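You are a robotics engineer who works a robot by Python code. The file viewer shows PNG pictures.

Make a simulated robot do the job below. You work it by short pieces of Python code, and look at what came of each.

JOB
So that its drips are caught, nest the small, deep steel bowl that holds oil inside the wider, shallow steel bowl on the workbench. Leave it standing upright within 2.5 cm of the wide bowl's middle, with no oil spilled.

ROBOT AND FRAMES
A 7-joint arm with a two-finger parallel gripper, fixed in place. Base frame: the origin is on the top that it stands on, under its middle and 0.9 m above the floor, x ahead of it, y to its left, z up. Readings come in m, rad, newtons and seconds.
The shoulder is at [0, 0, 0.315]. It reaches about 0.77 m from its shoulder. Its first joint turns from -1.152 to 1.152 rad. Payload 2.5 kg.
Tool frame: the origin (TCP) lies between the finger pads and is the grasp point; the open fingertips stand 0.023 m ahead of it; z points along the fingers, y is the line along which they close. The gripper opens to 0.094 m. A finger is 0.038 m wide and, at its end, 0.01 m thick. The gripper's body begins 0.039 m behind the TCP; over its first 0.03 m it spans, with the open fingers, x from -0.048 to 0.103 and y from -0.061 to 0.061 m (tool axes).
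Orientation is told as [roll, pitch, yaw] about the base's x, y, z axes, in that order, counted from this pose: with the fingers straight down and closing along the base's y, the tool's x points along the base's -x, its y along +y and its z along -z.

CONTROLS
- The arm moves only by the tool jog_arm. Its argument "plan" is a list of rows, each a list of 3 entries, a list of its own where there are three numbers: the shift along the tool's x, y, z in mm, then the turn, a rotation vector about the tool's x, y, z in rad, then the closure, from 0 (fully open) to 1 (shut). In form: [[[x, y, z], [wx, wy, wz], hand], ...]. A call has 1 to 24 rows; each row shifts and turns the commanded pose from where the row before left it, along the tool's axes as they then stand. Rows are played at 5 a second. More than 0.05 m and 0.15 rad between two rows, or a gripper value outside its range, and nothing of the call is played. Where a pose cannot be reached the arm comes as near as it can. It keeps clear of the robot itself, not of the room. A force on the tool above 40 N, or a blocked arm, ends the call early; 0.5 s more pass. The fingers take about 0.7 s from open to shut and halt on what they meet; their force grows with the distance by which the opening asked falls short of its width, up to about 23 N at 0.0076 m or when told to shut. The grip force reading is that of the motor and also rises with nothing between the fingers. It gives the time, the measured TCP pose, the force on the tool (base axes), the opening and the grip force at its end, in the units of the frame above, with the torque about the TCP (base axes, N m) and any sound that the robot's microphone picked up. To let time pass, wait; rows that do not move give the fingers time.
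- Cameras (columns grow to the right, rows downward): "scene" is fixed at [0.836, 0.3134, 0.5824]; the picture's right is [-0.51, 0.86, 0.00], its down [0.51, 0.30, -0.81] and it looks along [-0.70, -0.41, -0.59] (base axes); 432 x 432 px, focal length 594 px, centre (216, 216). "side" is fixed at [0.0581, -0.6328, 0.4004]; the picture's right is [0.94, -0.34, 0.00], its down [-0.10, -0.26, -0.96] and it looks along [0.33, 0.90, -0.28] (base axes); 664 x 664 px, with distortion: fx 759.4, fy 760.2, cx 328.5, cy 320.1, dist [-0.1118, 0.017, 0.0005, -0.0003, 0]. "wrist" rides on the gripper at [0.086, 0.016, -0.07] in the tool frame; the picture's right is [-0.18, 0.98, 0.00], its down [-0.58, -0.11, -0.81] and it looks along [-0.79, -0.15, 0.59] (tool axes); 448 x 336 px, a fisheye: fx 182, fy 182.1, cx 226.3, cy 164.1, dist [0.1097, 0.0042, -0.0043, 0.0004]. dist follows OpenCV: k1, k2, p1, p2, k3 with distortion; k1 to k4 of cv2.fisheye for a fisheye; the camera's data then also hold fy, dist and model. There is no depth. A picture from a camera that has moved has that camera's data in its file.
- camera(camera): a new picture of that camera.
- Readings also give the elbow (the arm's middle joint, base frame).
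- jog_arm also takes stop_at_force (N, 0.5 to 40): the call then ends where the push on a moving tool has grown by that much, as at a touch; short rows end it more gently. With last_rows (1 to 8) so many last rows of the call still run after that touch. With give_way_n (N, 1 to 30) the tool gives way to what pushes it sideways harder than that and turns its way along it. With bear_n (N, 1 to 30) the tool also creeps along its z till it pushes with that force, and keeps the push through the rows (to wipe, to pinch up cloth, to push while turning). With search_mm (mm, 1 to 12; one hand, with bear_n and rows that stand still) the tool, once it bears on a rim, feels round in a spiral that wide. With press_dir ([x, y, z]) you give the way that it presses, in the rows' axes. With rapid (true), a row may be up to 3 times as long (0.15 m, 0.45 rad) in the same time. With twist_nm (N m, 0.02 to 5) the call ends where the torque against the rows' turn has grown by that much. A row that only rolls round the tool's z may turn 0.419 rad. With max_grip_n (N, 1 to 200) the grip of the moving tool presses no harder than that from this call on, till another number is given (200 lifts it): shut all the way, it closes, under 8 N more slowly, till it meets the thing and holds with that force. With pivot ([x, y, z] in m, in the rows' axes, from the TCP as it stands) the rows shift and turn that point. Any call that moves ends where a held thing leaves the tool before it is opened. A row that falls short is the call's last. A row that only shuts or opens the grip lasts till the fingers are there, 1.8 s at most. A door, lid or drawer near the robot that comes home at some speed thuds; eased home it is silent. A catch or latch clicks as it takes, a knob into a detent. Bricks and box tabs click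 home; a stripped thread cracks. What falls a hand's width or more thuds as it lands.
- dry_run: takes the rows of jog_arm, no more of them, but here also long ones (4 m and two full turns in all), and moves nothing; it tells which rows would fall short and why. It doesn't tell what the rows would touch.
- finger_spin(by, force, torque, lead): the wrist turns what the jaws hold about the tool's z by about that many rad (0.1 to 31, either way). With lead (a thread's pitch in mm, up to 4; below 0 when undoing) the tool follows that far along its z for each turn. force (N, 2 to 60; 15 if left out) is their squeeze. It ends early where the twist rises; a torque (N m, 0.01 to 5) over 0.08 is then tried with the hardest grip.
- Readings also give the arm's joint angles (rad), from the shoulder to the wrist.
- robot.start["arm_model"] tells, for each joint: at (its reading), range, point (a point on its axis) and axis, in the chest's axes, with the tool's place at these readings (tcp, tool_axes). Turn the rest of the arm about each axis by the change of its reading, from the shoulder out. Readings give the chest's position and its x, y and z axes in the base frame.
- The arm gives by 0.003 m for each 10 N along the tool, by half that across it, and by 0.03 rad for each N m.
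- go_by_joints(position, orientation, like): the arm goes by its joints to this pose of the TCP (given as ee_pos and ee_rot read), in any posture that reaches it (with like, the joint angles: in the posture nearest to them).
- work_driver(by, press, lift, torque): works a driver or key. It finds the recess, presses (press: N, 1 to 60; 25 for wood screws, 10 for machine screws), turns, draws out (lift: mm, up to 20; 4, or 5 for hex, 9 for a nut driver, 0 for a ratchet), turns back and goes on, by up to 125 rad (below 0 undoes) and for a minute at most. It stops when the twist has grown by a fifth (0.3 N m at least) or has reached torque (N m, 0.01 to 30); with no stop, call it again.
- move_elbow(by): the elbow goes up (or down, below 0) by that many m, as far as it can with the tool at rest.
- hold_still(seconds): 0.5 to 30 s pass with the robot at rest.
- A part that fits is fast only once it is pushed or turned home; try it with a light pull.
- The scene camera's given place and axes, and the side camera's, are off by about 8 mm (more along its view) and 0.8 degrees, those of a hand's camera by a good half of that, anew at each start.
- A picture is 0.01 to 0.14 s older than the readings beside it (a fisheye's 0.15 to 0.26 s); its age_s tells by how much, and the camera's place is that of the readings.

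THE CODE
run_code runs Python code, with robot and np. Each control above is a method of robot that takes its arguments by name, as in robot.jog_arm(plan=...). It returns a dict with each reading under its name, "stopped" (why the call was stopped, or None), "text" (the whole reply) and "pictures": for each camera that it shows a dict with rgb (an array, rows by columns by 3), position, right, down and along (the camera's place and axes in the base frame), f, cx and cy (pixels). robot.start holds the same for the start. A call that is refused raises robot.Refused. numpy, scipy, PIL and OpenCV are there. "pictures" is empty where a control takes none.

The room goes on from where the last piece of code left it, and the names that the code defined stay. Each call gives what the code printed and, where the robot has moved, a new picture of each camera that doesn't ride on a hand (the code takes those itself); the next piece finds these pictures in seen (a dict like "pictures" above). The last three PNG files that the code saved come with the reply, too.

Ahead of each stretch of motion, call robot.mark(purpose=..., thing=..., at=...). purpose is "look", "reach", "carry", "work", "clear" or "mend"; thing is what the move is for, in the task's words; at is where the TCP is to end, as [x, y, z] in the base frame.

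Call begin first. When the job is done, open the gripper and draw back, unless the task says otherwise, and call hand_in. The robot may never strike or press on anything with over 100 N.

Request:
begin()

```text
The code runs in /workdir/runs/start0.
time_s: 0.0
ee_pos: [0.3661, -0.1993, 0.2707]
ee_rot: [-0.001, 0.0, 0.0]
ft_force: [-0.3, 0.3, 0.5]
torque: [0.03, -0.01, 0.01]
width: 0.0939
grip_force: 0.1
joint angles: [0.49, 0.424, -0.012, 1.705, 0.005, 1.012, -0.504]
elbow: [0.1321, -0.0707, 0.5748]
chest position: [-0.0014, 0.0005, 0.3146]
chest axes: [[1.0, 0.0004, 0.0], [-0.0004, 1.0, 0.0], [0.0, 0.0, 1.0]]
at 0 s; pictures: scene, side
```

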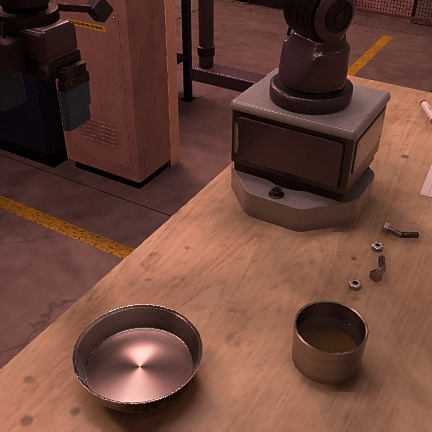

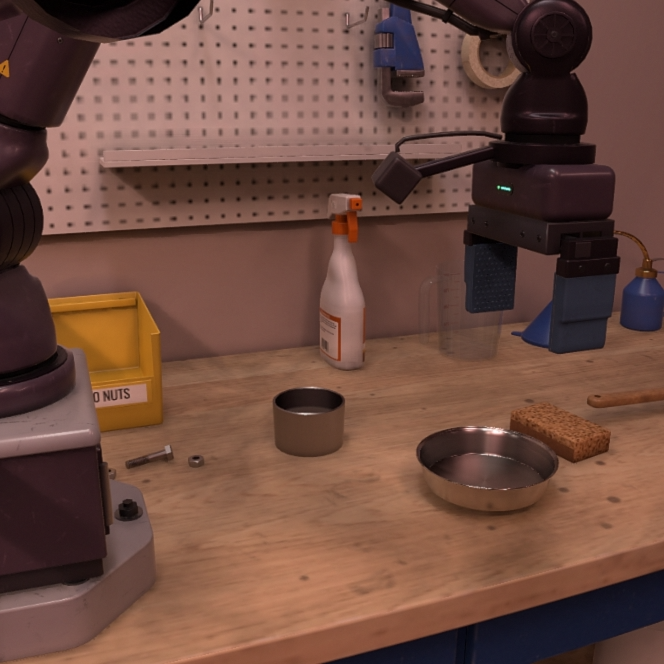

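```python
from PIL import Image
import cv2
S=robot.start
print(S.keys())
for k,p in S['pictures'].items():
    print(k,{a:b for a,b in p.items() if a!='rgb'})
print(S['arm_model'])
w=robot.camera(camera='wrist')
print(w['text'])
W0=w['pictures']['wrist']
print({a:b for a,b in W0.items() if a!='rgb'})
sc=S['pictures']['scene'];sd=S['pictures']['side']
Image.fromarray(sc['rgb']).crop((50,270,400,430)).resize((1400,640),Image.BICUBIC).save('a.png')
Image.fromarray(sd['rgb']).crop((250,360,600,530)).resize((1400,680),Image.BICUBIC).save('b.png')
Image.fromarray(W0['rgb']).resize((896,672),Image.BICUBIC).save('c.png')
```

```text
dict_keys(['stopped', 'text', 'time_s', 'ee_pos', 'ee_rot', 'ft_force', 'torque', 'width', 'grip_force', 'joint angles', 'elbow', 'chest position', 'chest axes', 'pictures', 'arm_model'])
scene {'position': array([0.836 , 0.3134, 0.5824]), 'right': array([-0.5061,  0.8625,  0.    ]), 'down': array([ 0.508 ,  0.2981, -0.8082]), 'along': array([-0.697, -0.409, -0.589]), 'f': 593.5, 'cx': 216.0, 'cy': 216.0, 'age_s': 0.126}
wrist {'position': array([ 0.2809, -0.1833,  0.34  ]), 'right': array([ 1.834e-01,  9.831e-01, -1.000e-04]), 'down': array([ 0.5815, -0.1084,  0.8063]), 'along': array([ 0.7926, -0.1479, -0.5916]), 'f': 182.0, 'cx': 226.3, 'cy': 164.1, 'fy': 182.1, 'dist': array([ 0.1097,  0.0042, -0.0043,  0.0004]), 'model': 'fisheye', 'age_s': 0.226}
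side {'position': array([ 0.0581, -0.6328,  0.4004]), 'right': array([ 0.9403, -0.3404,  0.    ]), 'down': array([-0.095 , -0.2625, -0.9603]), 'along': array([ 0.3268,  0.9029, -0.2791]), 'f': 759.4, 'cx': 328.5, 'cy': 320.1, 'fy': 760.2, 'dist': array([-0.1118,  0.017 ,  0.0005, -0.0003,  0.    ]), 'model': 'radial', 'age_s': 0.09}
{'at': [0.48991, 0.42412, -0.01239, 1.70484, 0.00593, 1.01212, -0.50492], 'range': [[-1.11701, 1.11701], [-1.46608, 2.05949], [-2.56563, 2.56563], [0.03491, 2.56563], [-2.86234, 2.86234], [-2.00713, 2.00713], [-3.00197, 3.00197]], 'point': [[0.0, 0.0, -0.115], [0.0, 0.0, 0.0], [0.0327, -0.0174, 0.082], [0.1308, -0.0701, 0.2622], [0.2148, -0.1164, 0.2345], [0.3663, -0.2, 0.1265], [0.3663, -0.2, 0.0625]], 'axis': [[0.0, 0.0, -1.0], [0.4706, 0.8823, 0.0], [0.3631, -0.1937, 0.9114], [0.4806, 0.8769, -0.0051], [0.7426, -0.41, -0.5296], [0.4834, 0.8754, 0.0], [0.0005, -0.0003, -1.0]], 'slides': [False, False, False, False, False, False, False], 'tcp': [0.3664, -0.2, -0.0445], 'tool_axes': [[-1.0, -0.0004, -0.0005], [-0.0004, 1.0, -0.0003], [0.0005, -0.0003, -1.0]]}
taken
{'position': array([ 0.2809, -0.1833,  0.34  ]), 'right': array([ 1.834e-01,  9.831e-01, -1.000e-04]), 'down': array([ 0.5815, -0.1084,  0.8063]), 'along': array([ 0.7926, -0.1479, -0.5916]), 'f': 182.0, 'cx': 226.3, 'cy': 164.1, 'fy': 182.1, 'dist': array([ 0.1097,  0.0042, -0.0043,  0.0004]), 'model': 'fisheye', 'age_s': 0.226}
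at 0 s; pictures: a.png, b.png, c.png
```

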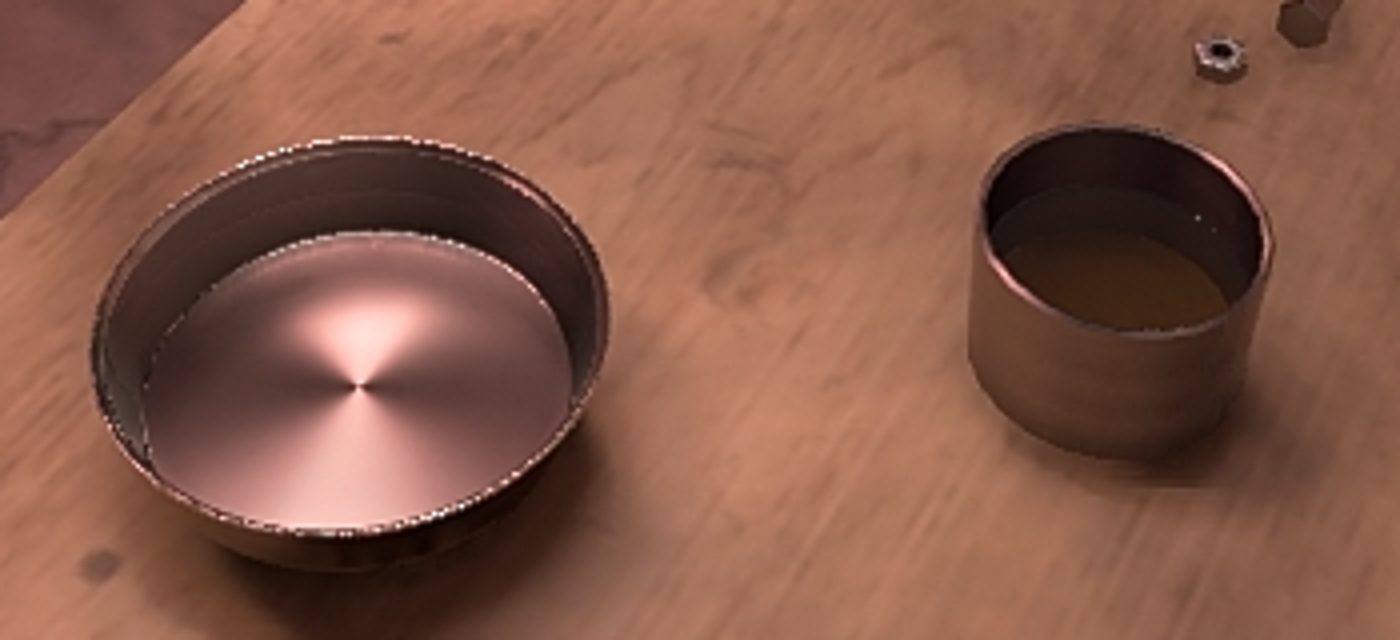

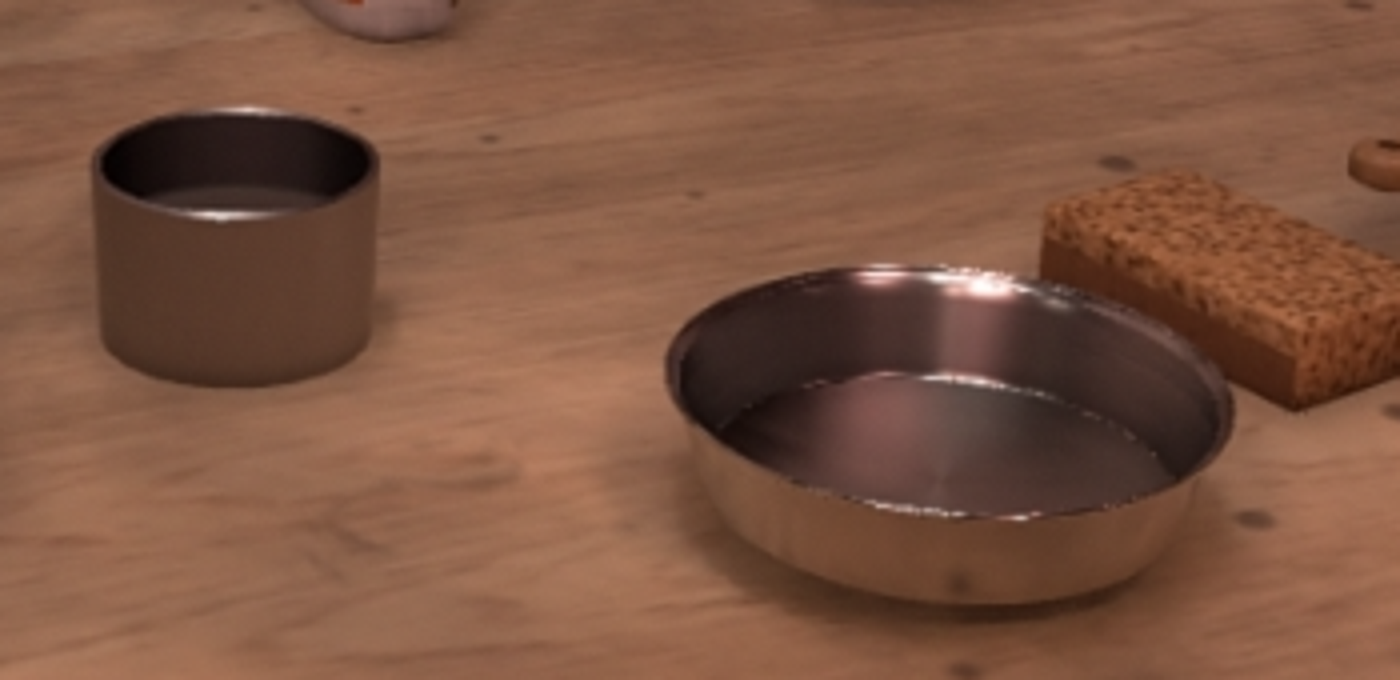

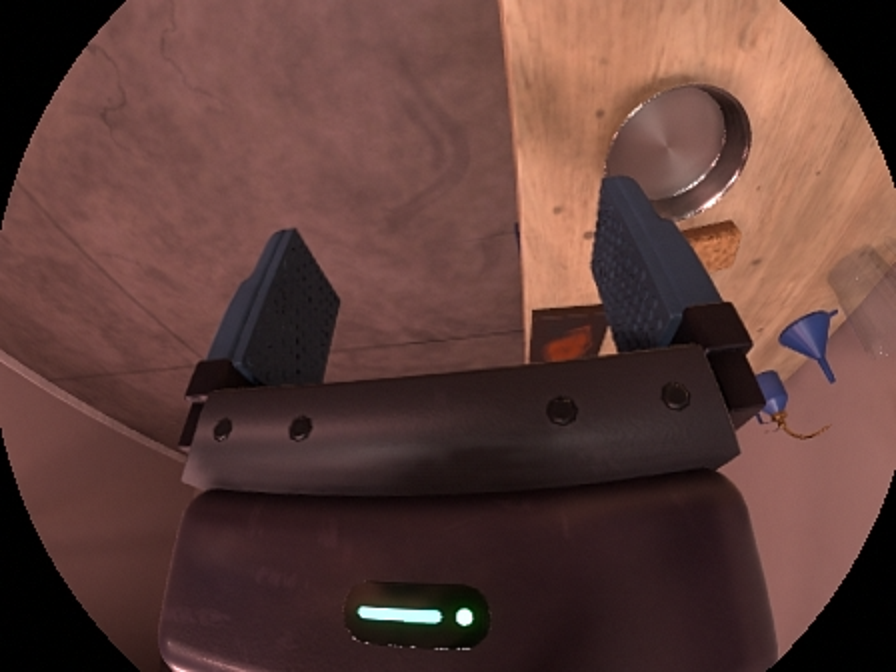

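```python
from scipy.optimize import least_squares
def proj(p,P):
    P=np.atleast_2d(P)-p['position']
    X=np.stack([P@p['right'],P@p['down'],P@p['along']],1)
    m=p.get('model');fy=p.get('fy',p['f'])
    if m=='fisheye':
        r=np.hypot(X[:,0],X[:,1]);th=np.arctan2(r,X[:,2]);k=p['dist']
        td=th*(1+k[0]*th**2+k[1]*th**4+k[2]*th**6+k[3]*th**8)
        x=X[:,0]/r*td;y=X[:,1]/r*td
    else:
        x=X[:,0]/X[:,2];y=X[:,1]/X[:,2]
        if m=='radial':
            k1,k2,p1,p2,k3=p['dist'];r2=x*x+y*y;g=1+k1*r2+k2*r2**2+k3*r2**3
            x,y=x*g+2*p1*x*y+p2*(r2+2*x*x),y*g+p1*(r2+2*y*y)+2*p2*x*y
    return np.stack([p['f']*x+p['cx'],fy*y+p['cy']],1)
def ray(p,uv):
    m=p.get('model');K=np.array([[p['f'],0,p['cx']],[0,p.get('fy',p['f']),p['cy']],[0,0,1]])
    a=np.array(uv,float).reshape(1,1,2)
    if m=='fisheye':
        x=(uv[0]-K[0,2])/K[0,0];y=(uv[1]-K[1,2])/K[1,1];td=np.hypot(x,y);k=p['dist'];th=td
        for i in range(50): th=td/(1+k[0]*th**2+k[1]*th**4+k[2]*th**6+k[3]*th**8)
        d=np.sin(th)*(x*p['right']+y*p['down'])/td+np.cos(th)*p['along']
        return d
    elif m=='radial': x,y=cv2.undistortPoints(a,K,p['dist']).ravel()
    else: x,y=cv2.undistortPoints(a,K,None).ravel()
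    d=x*p['right']+y*p['down']+p['along'];return d/np.linalg.norm(d)
def onz(p,uv,z):
    d=ray(p,uv);return p['position']+d*(z-p['position'][2])/d[2]
def circ(c,r,n=720):
    t=np.linspace(0,2*np.pi,n);return np.stack([c[0]+r*np.cos(t),c[1]+r*np.sin(t),c[2]+0*t],1)
def res(p,pts,c,r):
    U=proj(p,circ(c,r,1500));pts=np.array(pts,float)
    return np.sqrt(((pts[:,None]-U[None])**2).sum(2)).min(1)
A=lambda L:[(50+(x+.5)/4-.5,270+(y+.5)/4-.5) for x,y in L]
B=lambda L:[(250+(x+.5)/4-.5,360+(y+.5)/4-.5) for x,y in L]
C=lambda L:[((x+.5)/2-.5,(y+.5)/2-.5) for x,y in L]
s_sc=A([(977,215),(1000,160),(1040,132),(1100,120),(1170,134),(1230,168),(1275,235),(1255,297),(1200,331),(1140,338),(1070,324),(1010,285)])
s_sd=B([(91,165),(120,131),(170,112),(240,105),(310,114),(360,135),(380,162),(350,197),(290,217),(220,222),(150,211),(110,192)])
w_sc=A([(91,350),(120,260),(200,185),(290,146),(370,135),(470,155),(560,212),(611,315),(585,410),(510,487),(420,527),(330,537),(230,521),(150,478),(108,420)])
w_sd=B([(664,372),(700,318),(790,277),(900,263),(1020,273),(1130,310),(1200,350),(1236,410),(1200,470),(1110,508),(1000,521),(880,510),(770,476),(700,430)])
w_w=C([(607,160),(622,122),(655,94),(695,83),(730,95),(751,135),(742,170),(715,203),(680,220)])
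for nm,data,x0 in [('small',[(sc,s_sc),(sd,s_sd)],[.3,.15,.06,.04]),('wide',[(sc,w_sc),(sd,w_sd)],[.45,0,.04,.07]),('wide3',[(sc,w_sc),(sd,w_sd),(W0,w_w)],[.45,0,.04,.07])]:
    x0[:2]=onz(data[0][0],np.mean(data[0][1],0),x0[2])[:2]
    r=least_squares(lambda x:np.concatenate([res(p,q,x[:3],x[3]) for p,q in data]),x0,diff_step=1e-3)
    print(nm,r.x.round(4),r.fun.round(1))
for z in [0,.01]:
  print(onz(sc,A([(359,385)])[0],z),onz(sd,B([(938,483)])[0],z),onz(W0,C([(669,148)])[0],z))
```

```text
small [0.3291 0.1795 0.0501 0.0446] [1.3 0.3 0.1 0.2 1.2 1.7 0.9 0.6 0.2 0.6 1.2 1.4 1.4 1.3 1.5 1.3 0.4 0.9
 2.7 1.7 0.5 0.1 0.2 0.3]
wide [ 0.4692 -0.0056  0.0382  0.0764] [3.2 2.9 1.8 1.1 0.3 2.1 3.9 2.6 1.3 0.2 0.8 0.8 1.3 2.4 2.3 3.5 1.2 0.8
 0.8 0.3 1.8 2.8 5.5 4.6 2.4 0.9 0.2 0.9 1.4]
wide3 [ 0.4687 -0.0051  0.0382  0.0766] [3.6 3.2 1.8 1.  0.2 2.5 4.5 3.4 1.9 0.2 0.6 0.7 1.4 2.7 2.8 2.6 0.6 0.5
 0.6 0.2 1.8 2.6 5.1 4.3 2.3 0.9 0.1 0.6 0.8 3.5 0.4 1.1 2.6 2.7 2.3 0.8
 0.2 1.9]
[ 0.46635134 -0.01343758  0.        ] [0.47314799 0.01032543 0.        ] [0.46931462 0.00668922 0.        ]
[ 0.47269833 -0.00782567  0.01      ] [ 0.46278216 -0.00573665  0.01      ] [0.46377301 0.0011013  0.01      ]
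at 0 s; pictures: none, as the robot has not moved
```

```python
def crop(p,box,s,name,g=1.0):
    im=(255*(p['rgb']/255.)**g).astype(np.uint8)
    Image.fromarray(im).crop(box).resize(((box[2]-box[0])*s,(box[3]-box[1])*s),Image.BICUBIC).save(name)
crop(sc,(200,0,432,300),4,'a.png',.7)
crop(sd,(0,330,260,664),4,'b.png',.7)
crop(sd,(440,180,664,380),5,'c.png',.6)
```

```text
at 0 s; pictures: a.png, b.png, c.png
```

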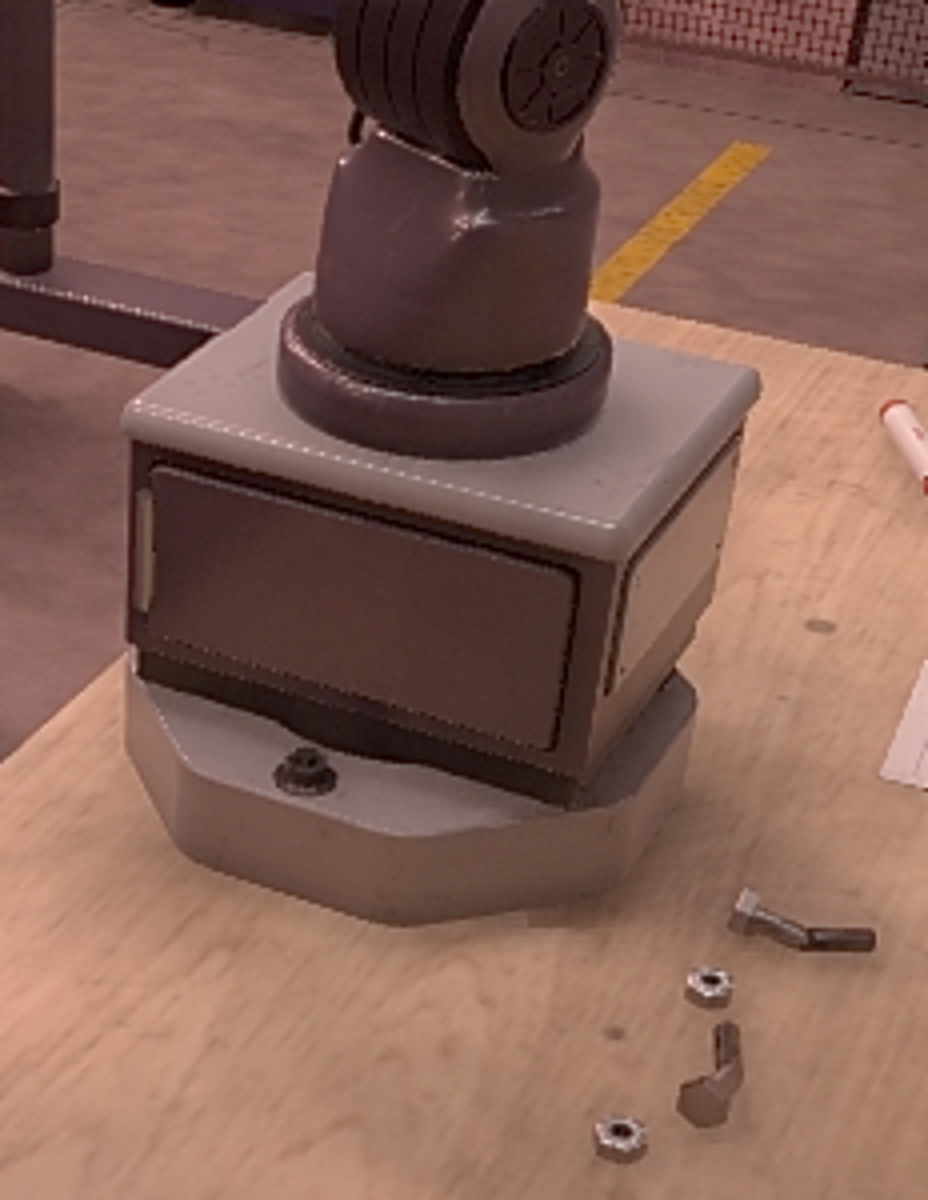

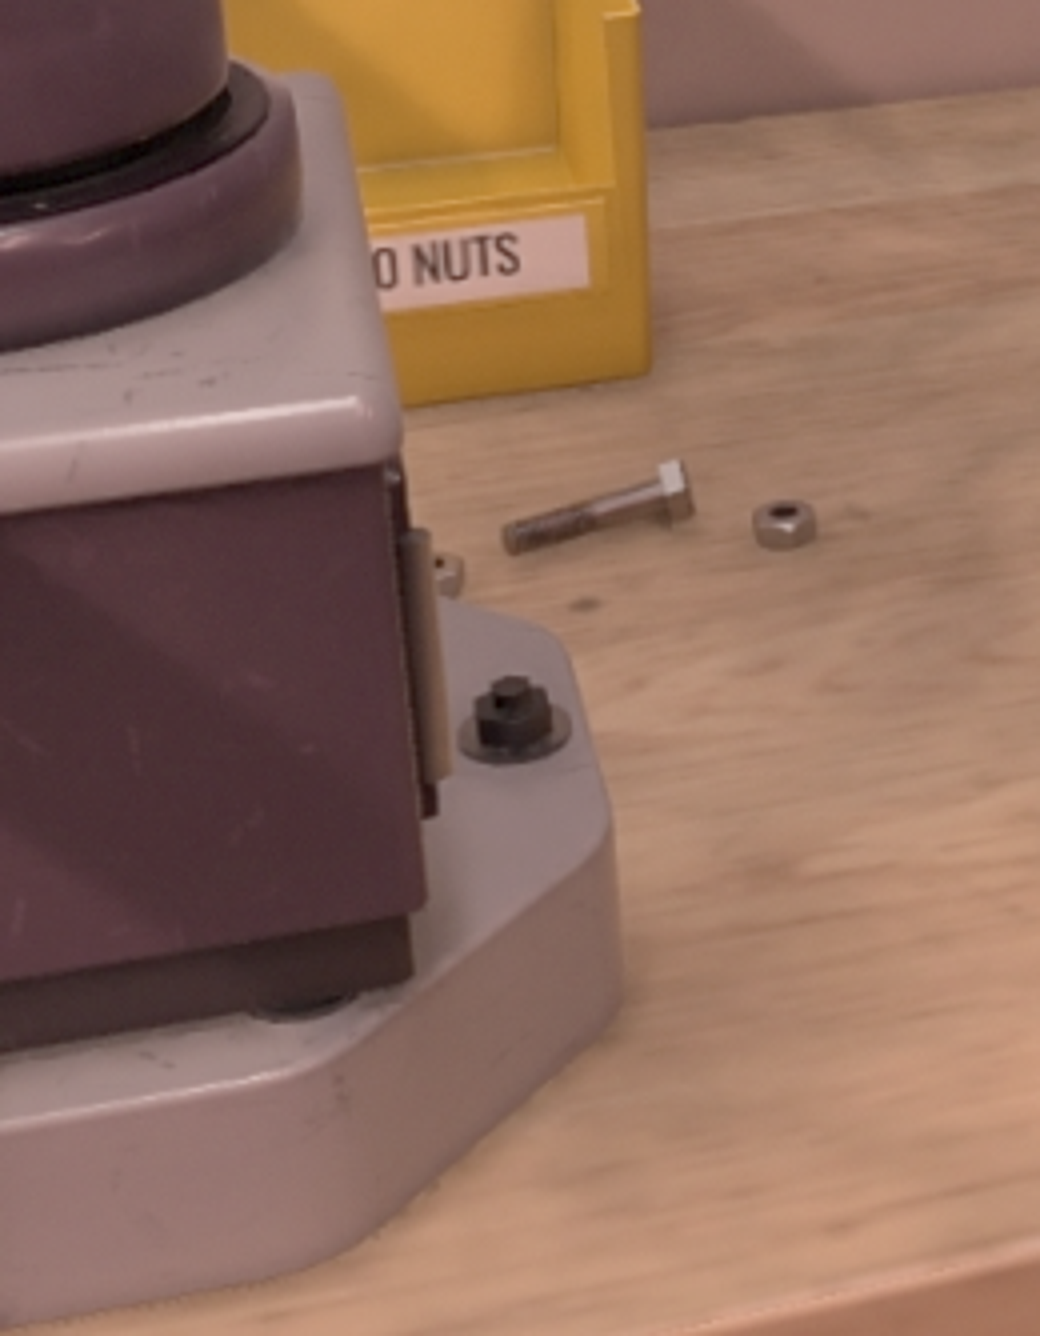

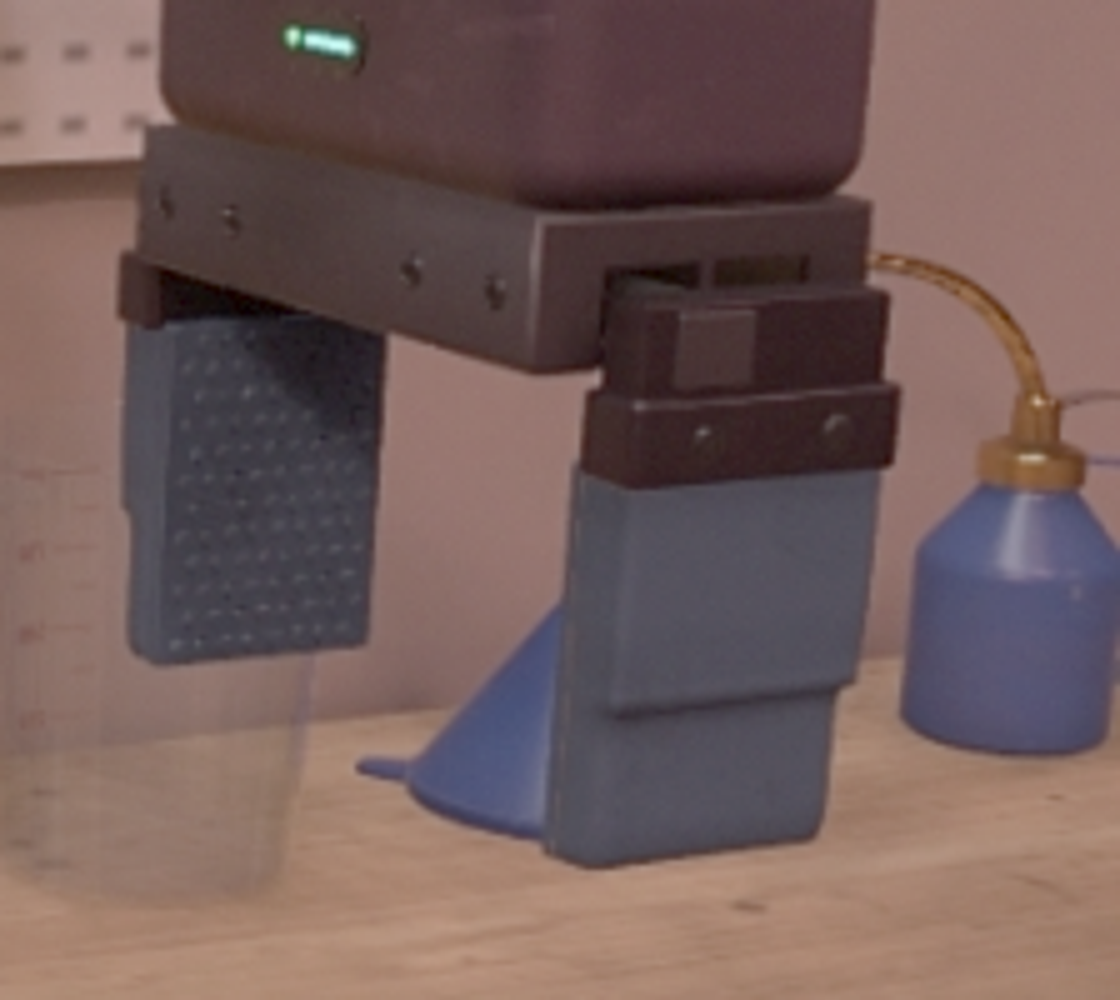

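```python
crop(sc,(0,0,140,150),7,'a.png',.5)
crop(sc,(280,290,380,395),10,'b.png',.7)
crop(sd,(260,375,360,465),10,'c.png',.7)
```

```text
at 0 s; pictures: a.png, b.png, c.png
```

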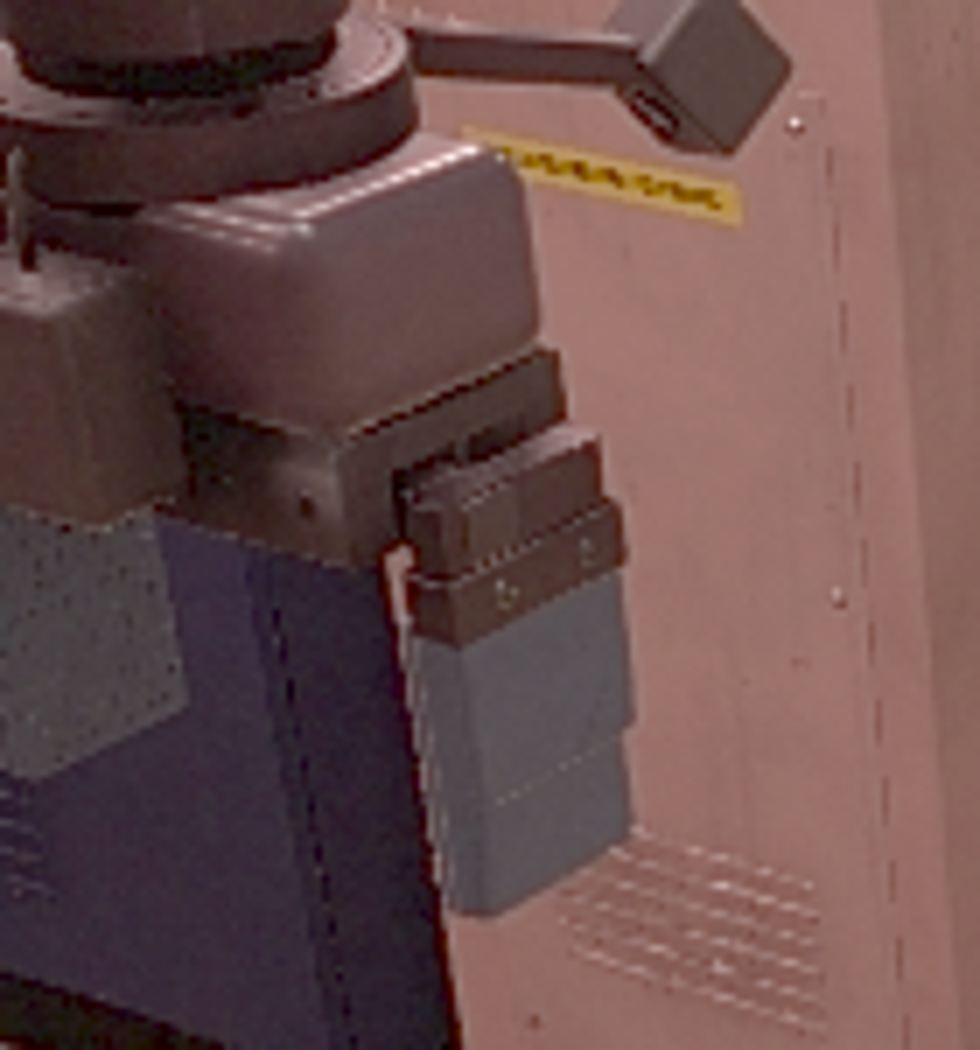

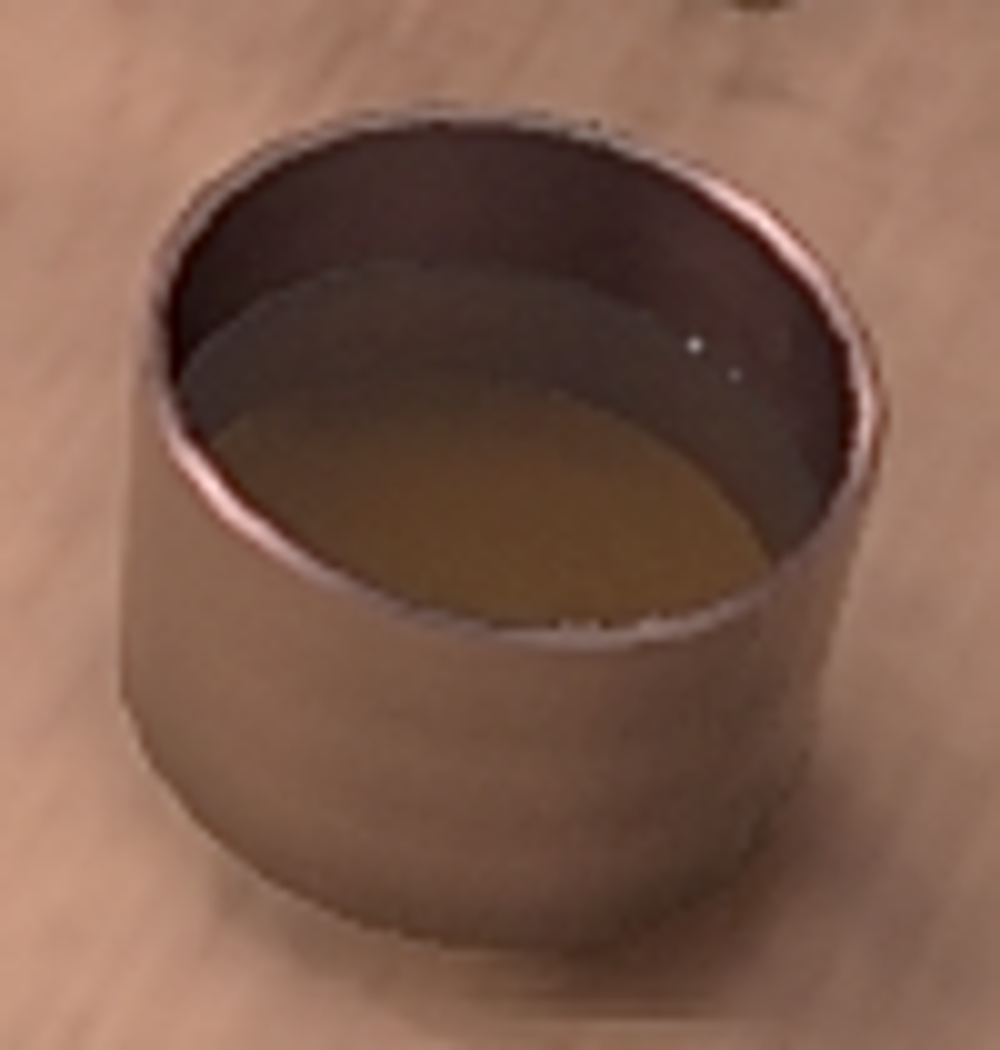

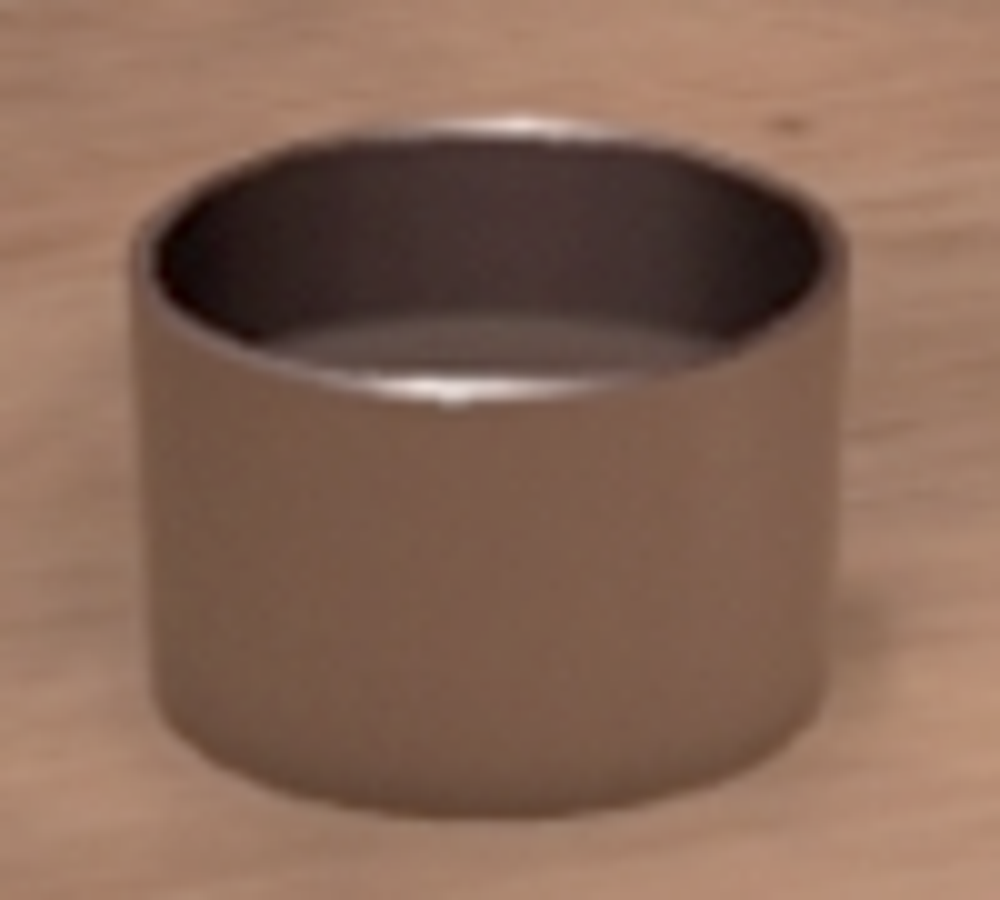

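```python
from scipy.spatial.transform import Rotation as Rot
def Z(o,s): return lambda L:[(o[0]+(x+.5)/s-.5,o[1]+(y+.5)/s-.5) for x,y in L]
for q in A([(98,565),(390,38)])+[(25,379),(28,417),(74,411)]: print('sc',np.round(q,1),onz(sc,q,0).round(3))
for q in B([(1253,519),(963,668),(1115,162)])+[(304,578),(607,527),(642,476)]: print('sd',np.round(q,1),onz(sd,q,0).round(3))
for q in C([(600,113),(589,235),(765,173),(753,213),(693,47)]): print('w',np.round(q,1),onz(W0,q,0).round(3))
crop(W0,(250,0,448,180),6,'a.png',1)
crop(sc,(0,280,220,432),6,'b.png',.8)
crop(sd,(400,400,664,600),5,'c.png',.8)
```

```text
sc [ 74.1 410.9] [ 0.557 -0.039  0.   ]
sc [147.1 279.1] [ 0.332 -0.099  0.   ]
sc [ 25 379] [ 0.553 -0.121  0.   ]
sc [ 28 417] [ 0.59  -0.079  0.   ]
sc [ 74 411] [ 0.557 -0.039  0.   ]
sd [562.9 489.4] [ 0.542 -0.039  0.   ]
sd [490.4 526.6] [ 0.429 -0.075  0.   ]
sd [528.4 400.1] [0.653 0.192 0.   ]
sd [304 578] [ 0.231 -0.091  0.   ]
sd [607 527] [ 0.537 -0.119  0.   ]
sd [642 476] [ 0.645 -0.047  0.   ]
w [299.8  56.2] [ 0.427 -0.071  0.   ]
w [294.2 117.2] [ 0.578 -0.071  0.   ]
w [382.2  86.2] [0.505 0.14  0.   ]
w [376.2 106.2] [0.564 0.148 0.   ]
w [346.2  23.2] [0.368 0.013 0.   ]
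at 0 s; pictures: a.png, b.png, c.png
```

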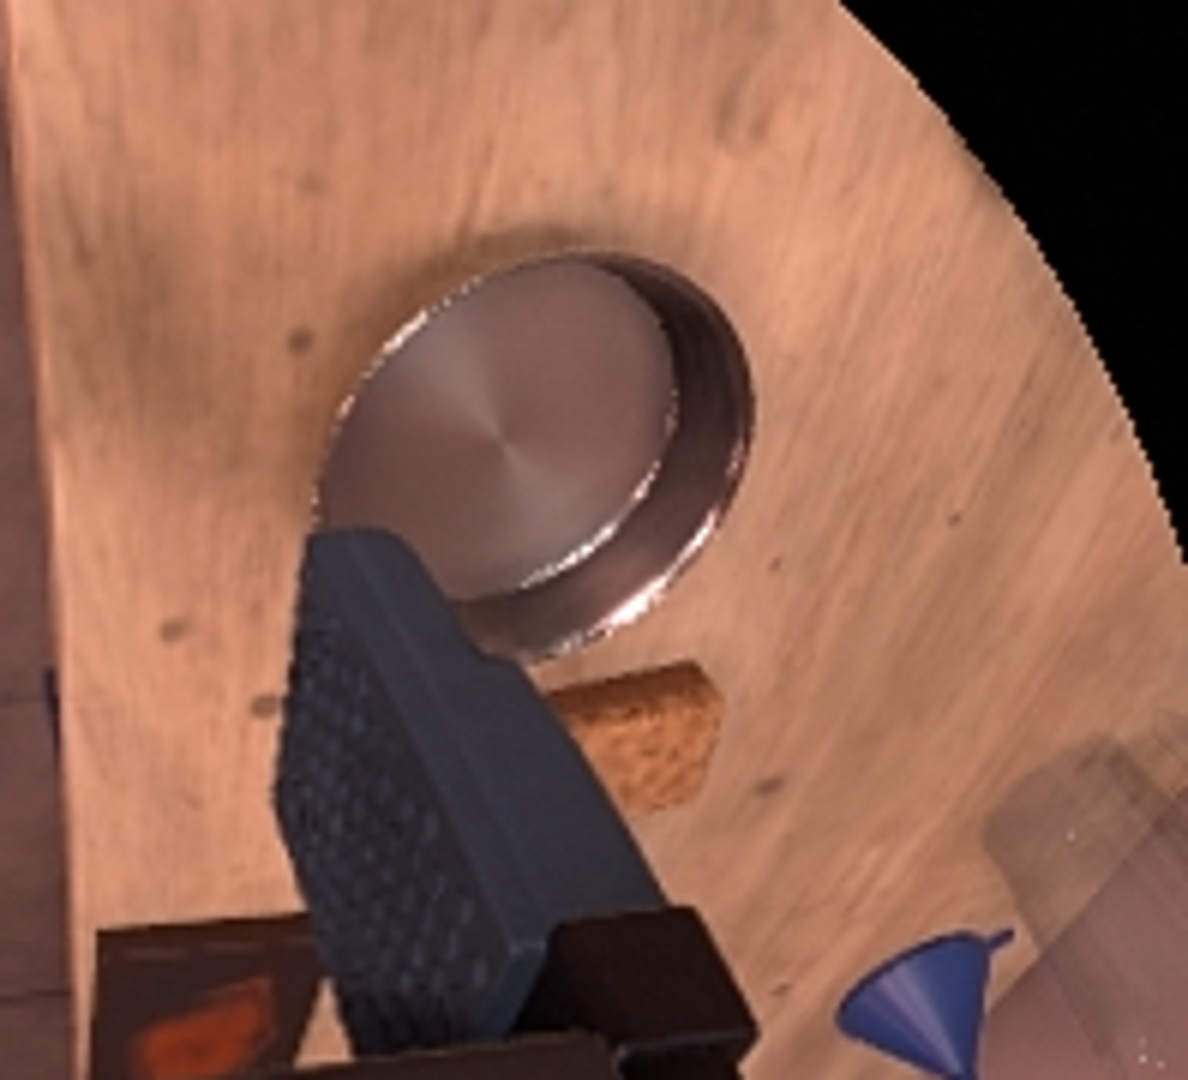

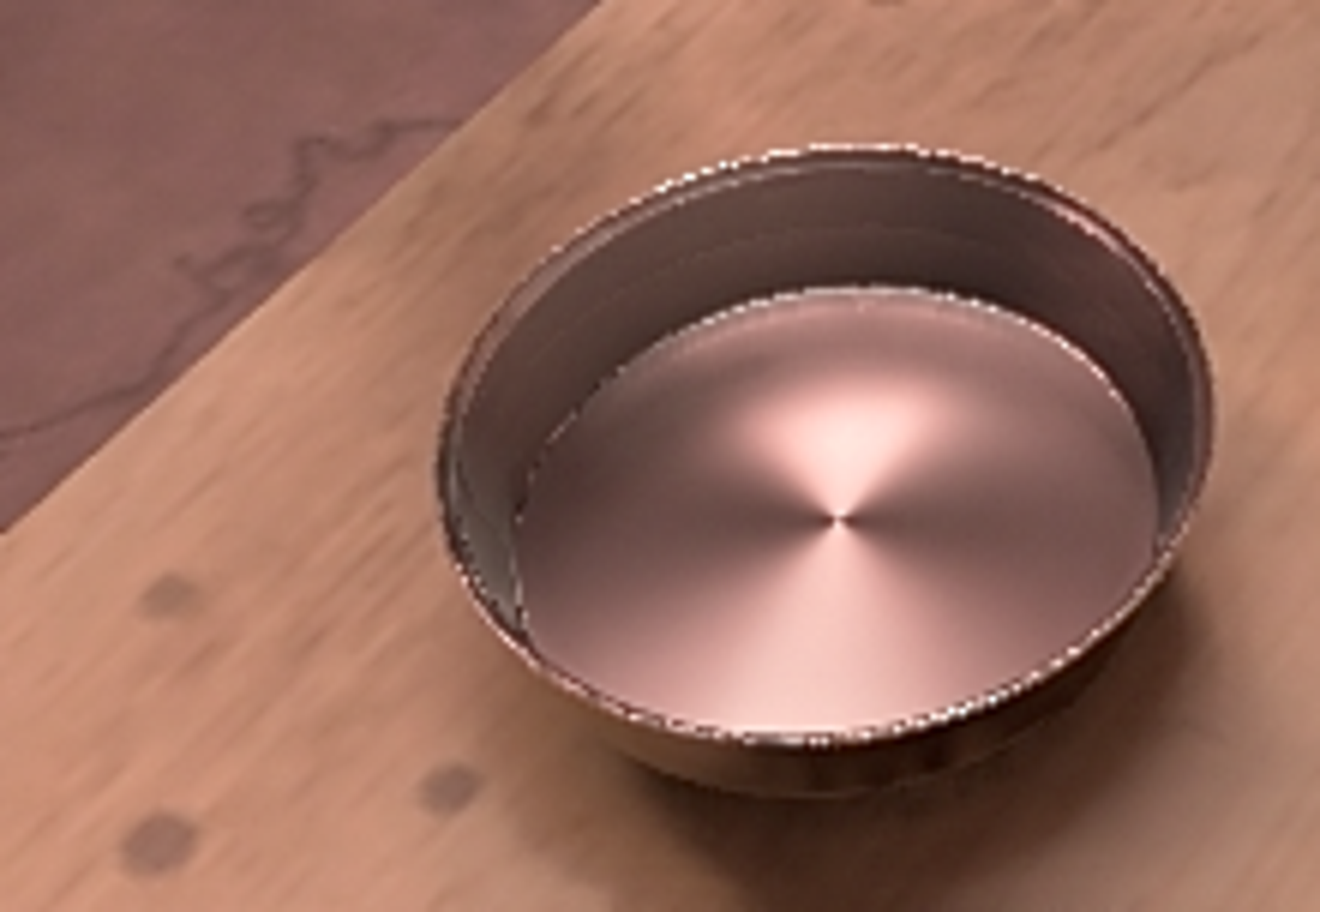

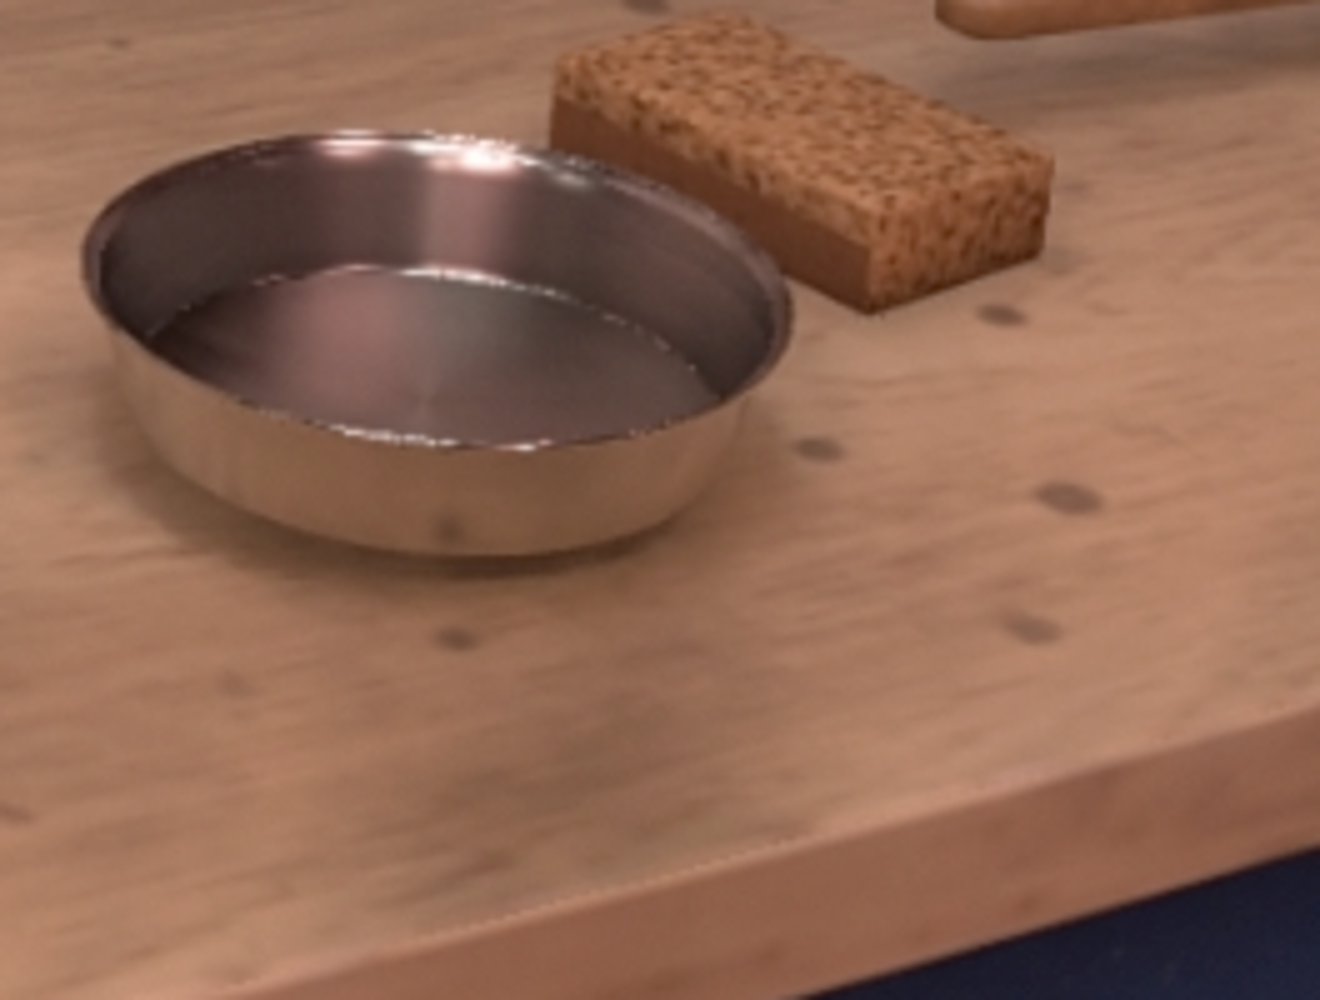

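```python
R0=np.diag([-1.,1,-1])
def Rtool(r): return Rot.from_euler('xyz',r['ee_rot']).as_matrix()@R0
def adj(p,d):
    M=np.stack([p['right'],p['down'],p['along']],1)
    M2=M@Rot.from_rotvec(d[3:6]).as_matrix()
    q=dict(p);q['position']=p['position']+M@d[:3];q['right'],q['down'],q['along']=M2.T;return q
def sres(p,pts,c,r,n=240):
    U=proj(p,circ(c,r,n));pts=np.array(pts,float)
    mid=(U[1:]+U[:-1])/2;T=U[1:]-U[:-1];T/=np.linalg.norm(T,axis=1)[:,None]
    i=((pts[:,None]-mid[None])**2).sum(2).argmin(1);d=pts-mid[i]
    return d[:,0]*T[i,1]-d[:,1]*T[i,0]
wa=Z((250,0),6);sb=Z((0,280),6);dc=Z((400,400),5);sa=Z((200,0),4);db=Z((0,330),4);dg=Z((440,180),5);sg=Z((0,0),7);ss=Z((280,290),10);ds=Z((260,375),10)
views={'sc':(sc,0),'sd':(sd,1),'w0':(W0,2)}
o=lambda f,x,y:f([(x,y)])[0]
# (fixed z or None, obs)
PTS=[(0,{'sc':o(sb,449,788),'sd':o(dc,818,449)}),
(0,{'sc':o(sb,159,843),'sd':o(dc,1068,497),'w0':o(wa,268,706)}),
(0,{'sc':o(sb,168,595),'sd':o(dc,1031,628),'w0':o(wa,174,630)}),
(0,{'sd':o(dc,455,638),'w0':o(wa,300,340)}),
(0,{'sd':o(B,1115,162),'w0':o(wa,768,787)}),
(0,{'sd':o(dc,119,43),'w0':o(wa,775,564)}),
(0,{'sd':o(B,489,139),'w0':o(wa,954,518)}),
(0,{'sc':o(sa,613,1031),'sd':o(db,584,604)}),
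(None,{'sc':o(sa,621,1131),'sd':o(db,785,511)}),
(None,{'sc':o(sa,308,755),'sd':o(db,511,685)}),
]
T0=np.array(S['ee_pos'])
fp=lambda x,y:T0+np.array([x,y,-.023])
KN=[('sd',fp(-.019,.047),o(dg,160,665)),('sd',fp(.019,.047),o(dg,368,645)),('sd',fp(-.019,-.047),o(dg,546,850)),('sd',fp(.019,-.057),o(dg,822,838)),
('sc',fp(.019,.057),o(sg,487,920)),('sc',fp(-.019,.057),o(sg,635,838)),('sc',fp(-.019,-.047),o(sg,190,708)),('sc',fp(.019,-.047),o(sg,30,783)),
('w0',fp(-.019,-.047),o(C,295,228)),('w0',fp(.019,-.047),o(C,340,300)),('w0',fp(-.019,.047),o(wa,308,535)),('w0',fp(.019,.047),o(wa,275,803))]
CIR={'srim':[('sc',ss([(147,310),(175,220),(260,145),(350,112),(450,102),(600,124),(740,187),(840,290),(887,400),(860,505),(780,595),(690,638),(570,650),(430,635),(300,585),(200,505)])),
 ('sd',ds([(130,265),(175,195),(280,143),(400,120),(500,115),(620,125),(750,165),(830,220),(851,265),(800,335),(680,383),(560,402),(450,404),(330,390),(220,355)]))],
'sbot':[('sc',ss([(125,705),(165,785),(250,868),(350,920),(450,945),(560,948),(660,920)])),('sd',ds([(160,720),(220,768),(320,803),(480,821),(640,803),(750,765),(815,715)]))],
'oil':[('sc',ss([(190,365),(280,293),(400,260),(520,266),(640,300)])),('sd',ds([(290,343),(380,320),(490,311),(600,318),(700,342)]))],
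'wrim':[('sc',w_sc),('sd',w_sd),('w0',wa([(316,500),(338,410),(400,330),(480,277),(580,248),(670,272),(735,340),(757,420),(730,510),(660,600),(560,658)]))],
'wfl':[('sc',sb([(518,530),(560,425),(650,345),(780,297),(880,289),(1000,308),(1100,370),(1155,480)])),('sd',dc([(160,325),(260,281),(360,267),(470,275),(570,298),(660,343)])),('w0',wa([(620,280),(668,350),(675,420),(645,490),(590,548),(525,585)]))]}
WC={'sc':o(sb,838,520),'w0':o(wa,503,443),'sd':o(dc,423,402)}
def fit():
    x0=[0]*18+[.329,.18,.055,.0445,.03, .469,-.005,.038,.076,.003,.063]
    for z,ob in PTS:
        k=list(ob)[0];x0+=list(onz(views[k][0],ob[k],z or 0))
    def F(x,v=False):
        cam={k:adj(p,x[6*i:6*i+6]) for k,(p,i) in views.items()}
        sx,sy,sh,sr,oz,wx,wy,wh,wr,fz,fr=x[18:29]
        out={'prior':x[:18]/np.array([.005,.005,.008,.009,.009,.009]*2+[.003,.003,.004,.005,.005,.005])}
        G={'srim':([sx,sy,sh],sr),'sbot':([sx,sy,0.0005],sr),'oil':([sx,sy,oz],sr-.0025),'wrim':([wx,wy,wh],wr),'wfl':([wx,wy,fz],fr)}
        for n,L in CIR.items():
            for k,q in L: out[n+k]=sres(cam[k],q,*G[n])/.7
        for k,q in WC.items(): out['wc'+k]=(proj(cam[k],[wx,wy,fz])[0]-q)/.7
        for j,(z,ob) in enumerate(PTS):
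            P=x[29+3*j:32+3*j]
            out['p%d'%j]=np.concatenate([(proj(cam[k],P)[0]-q)/.5 for k,q in ob.items()]+([[(P[2]-z)/.0002]] if z is not None else []))
        out['kn']=np.concatenate([(proj(cam[k],P)[0]-q)/1.2 for k,P,q in KN])
        if v:
            for k,a in out.items(): print(k,a.round(1))
        return np.concatenate(list(out.values()))
    r=least_squares(F,np.array(x0,float),loss='soft_l1',f_scale=2,x_scale=.01)
    F(r.x,True);sig=np.sqrt(np.diag(np.linalg.inv(r.jac.T@r.jac)))
    print(r.x[:18].round(4));print(r.x[18:29].round(4));print(sig[18:29].round(4));return r.x
X=fit()
```

```text
prior [-0.7  1.4  1.8  0.7  1.2  0.1 -1.3 -0.1  1.2  0.2  1.6  0.3 -0.2  1.2
  1.7 -0.6  2.  -0.9]
srimsc [ 1.1 -0.1 -0.6 -0.6 -0.5 -0.4 -0.5  0.2 -0.4  0.7  0.1 -0.6 -0.1 -0.8
 -1.4 -1.5]
srimsd [ 1.5  0.4 -0.9 -1.2 -1.3 -1.2 -0.1  0.3 -0.5 -0.8 -0.9 -0.8 -0.6 -0.3
  0.5]
sbotsc [1.4 0.9 0.5 0.4 0.4 0.3 0.9]
sbotsd [ 0.9  0.  -0.3 -0.5 -0.3  0.1  0.7]
oilsc [ 1.1  0.4 -0.2 -0.3 -1. ]
oilsd [ 0.6  0.  -0.2 -0.2  0.1]
wrimsc [ 0.6 -0.4 -0.5 -1.  -1.   1.1  2.3  0.2 -0.6 -1.3 -1.1  0.1  0.8  0.7
  1.7]
wrimsd [ 0.5  2.1  0.4 -0.9 -1.4  0.1 -0.5 -0.2  0.7  0.2 -0.6 -0.7 -0.2  1.1]
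wrimw0 [ 0.9 -1.  -1.1 -0.7 -1.5 -0.   0.5 -1.  -0.4 -0.4  0. ]
wflsc [ 0.1 -0.9 -0.5  0.6  1.   0.1 -0.2  0.5]
wflsd [ 0.1  0.1 -0.6 -0.3 -0.5  0.2]
wflw0 [-0.3  0.3 -0.7 -0.2  0.3  0.4]
wcsc [0.5 0. ]
wcw0 [-0.5  0.4]
wcsd [ 0.2 -0.6]
p0 [ 0.3 -0.4  0.5 -0.5 -0.3]
p1 [ 0.6  0.1  0.  -0.5 -2.1  0.4 -0.1]
p2 [ 0.7  0.3  0.2 -0.2 -1.4  0.2  0. ]
p3 [-0.1  0.4  0.3  0.3  0.1]
p4 [-0.9 -0.4 -2.3  1.3 -0.1]
p5 [  2.5   0.2  56.1 -11.1   0. ]
p6 [  2.8  -0.   51.1 -24.4  -0. ]
p7 [-0.1 -0.9  0.2 -0.7 -0.4]
p8 [-0.1  0.1 -0.1 -0.1]
p9 [ 0.5 -0.5  0.3  0.3]
kn [-0.4  0.1  0.7 -0.4 -0.9  0.3  1.   0.5 -0.1  0.5  0.1 -0.4 -0.5 -0.7
 -0.2 -0.1  0.5 -1.7  0.9 -0.1 -0.  -0.1 -0.7  1.2]
[-0.0036  0.0069  0.0143  0.0061  0.0112  0.0005 -0.0063 -0.0007  0.0095
  0.0018  0.0147  0.0025 -0.0007  0.0037  0.0068 -0.0032  0.0099 -0.0045]
[ 0.3336  0.1806  0.0533  0.0437  0.0289  0.4692 -0.0021  0.0407  0.0749
  0.0116  0.0633]
[0.0018 0.0016 0.0004 0.0002 0.0006 0.0012 0.0012 0.0003 0.0003 0.0005
 0.0005]
at 0 s; pictures: none, as the robot has not moved
```

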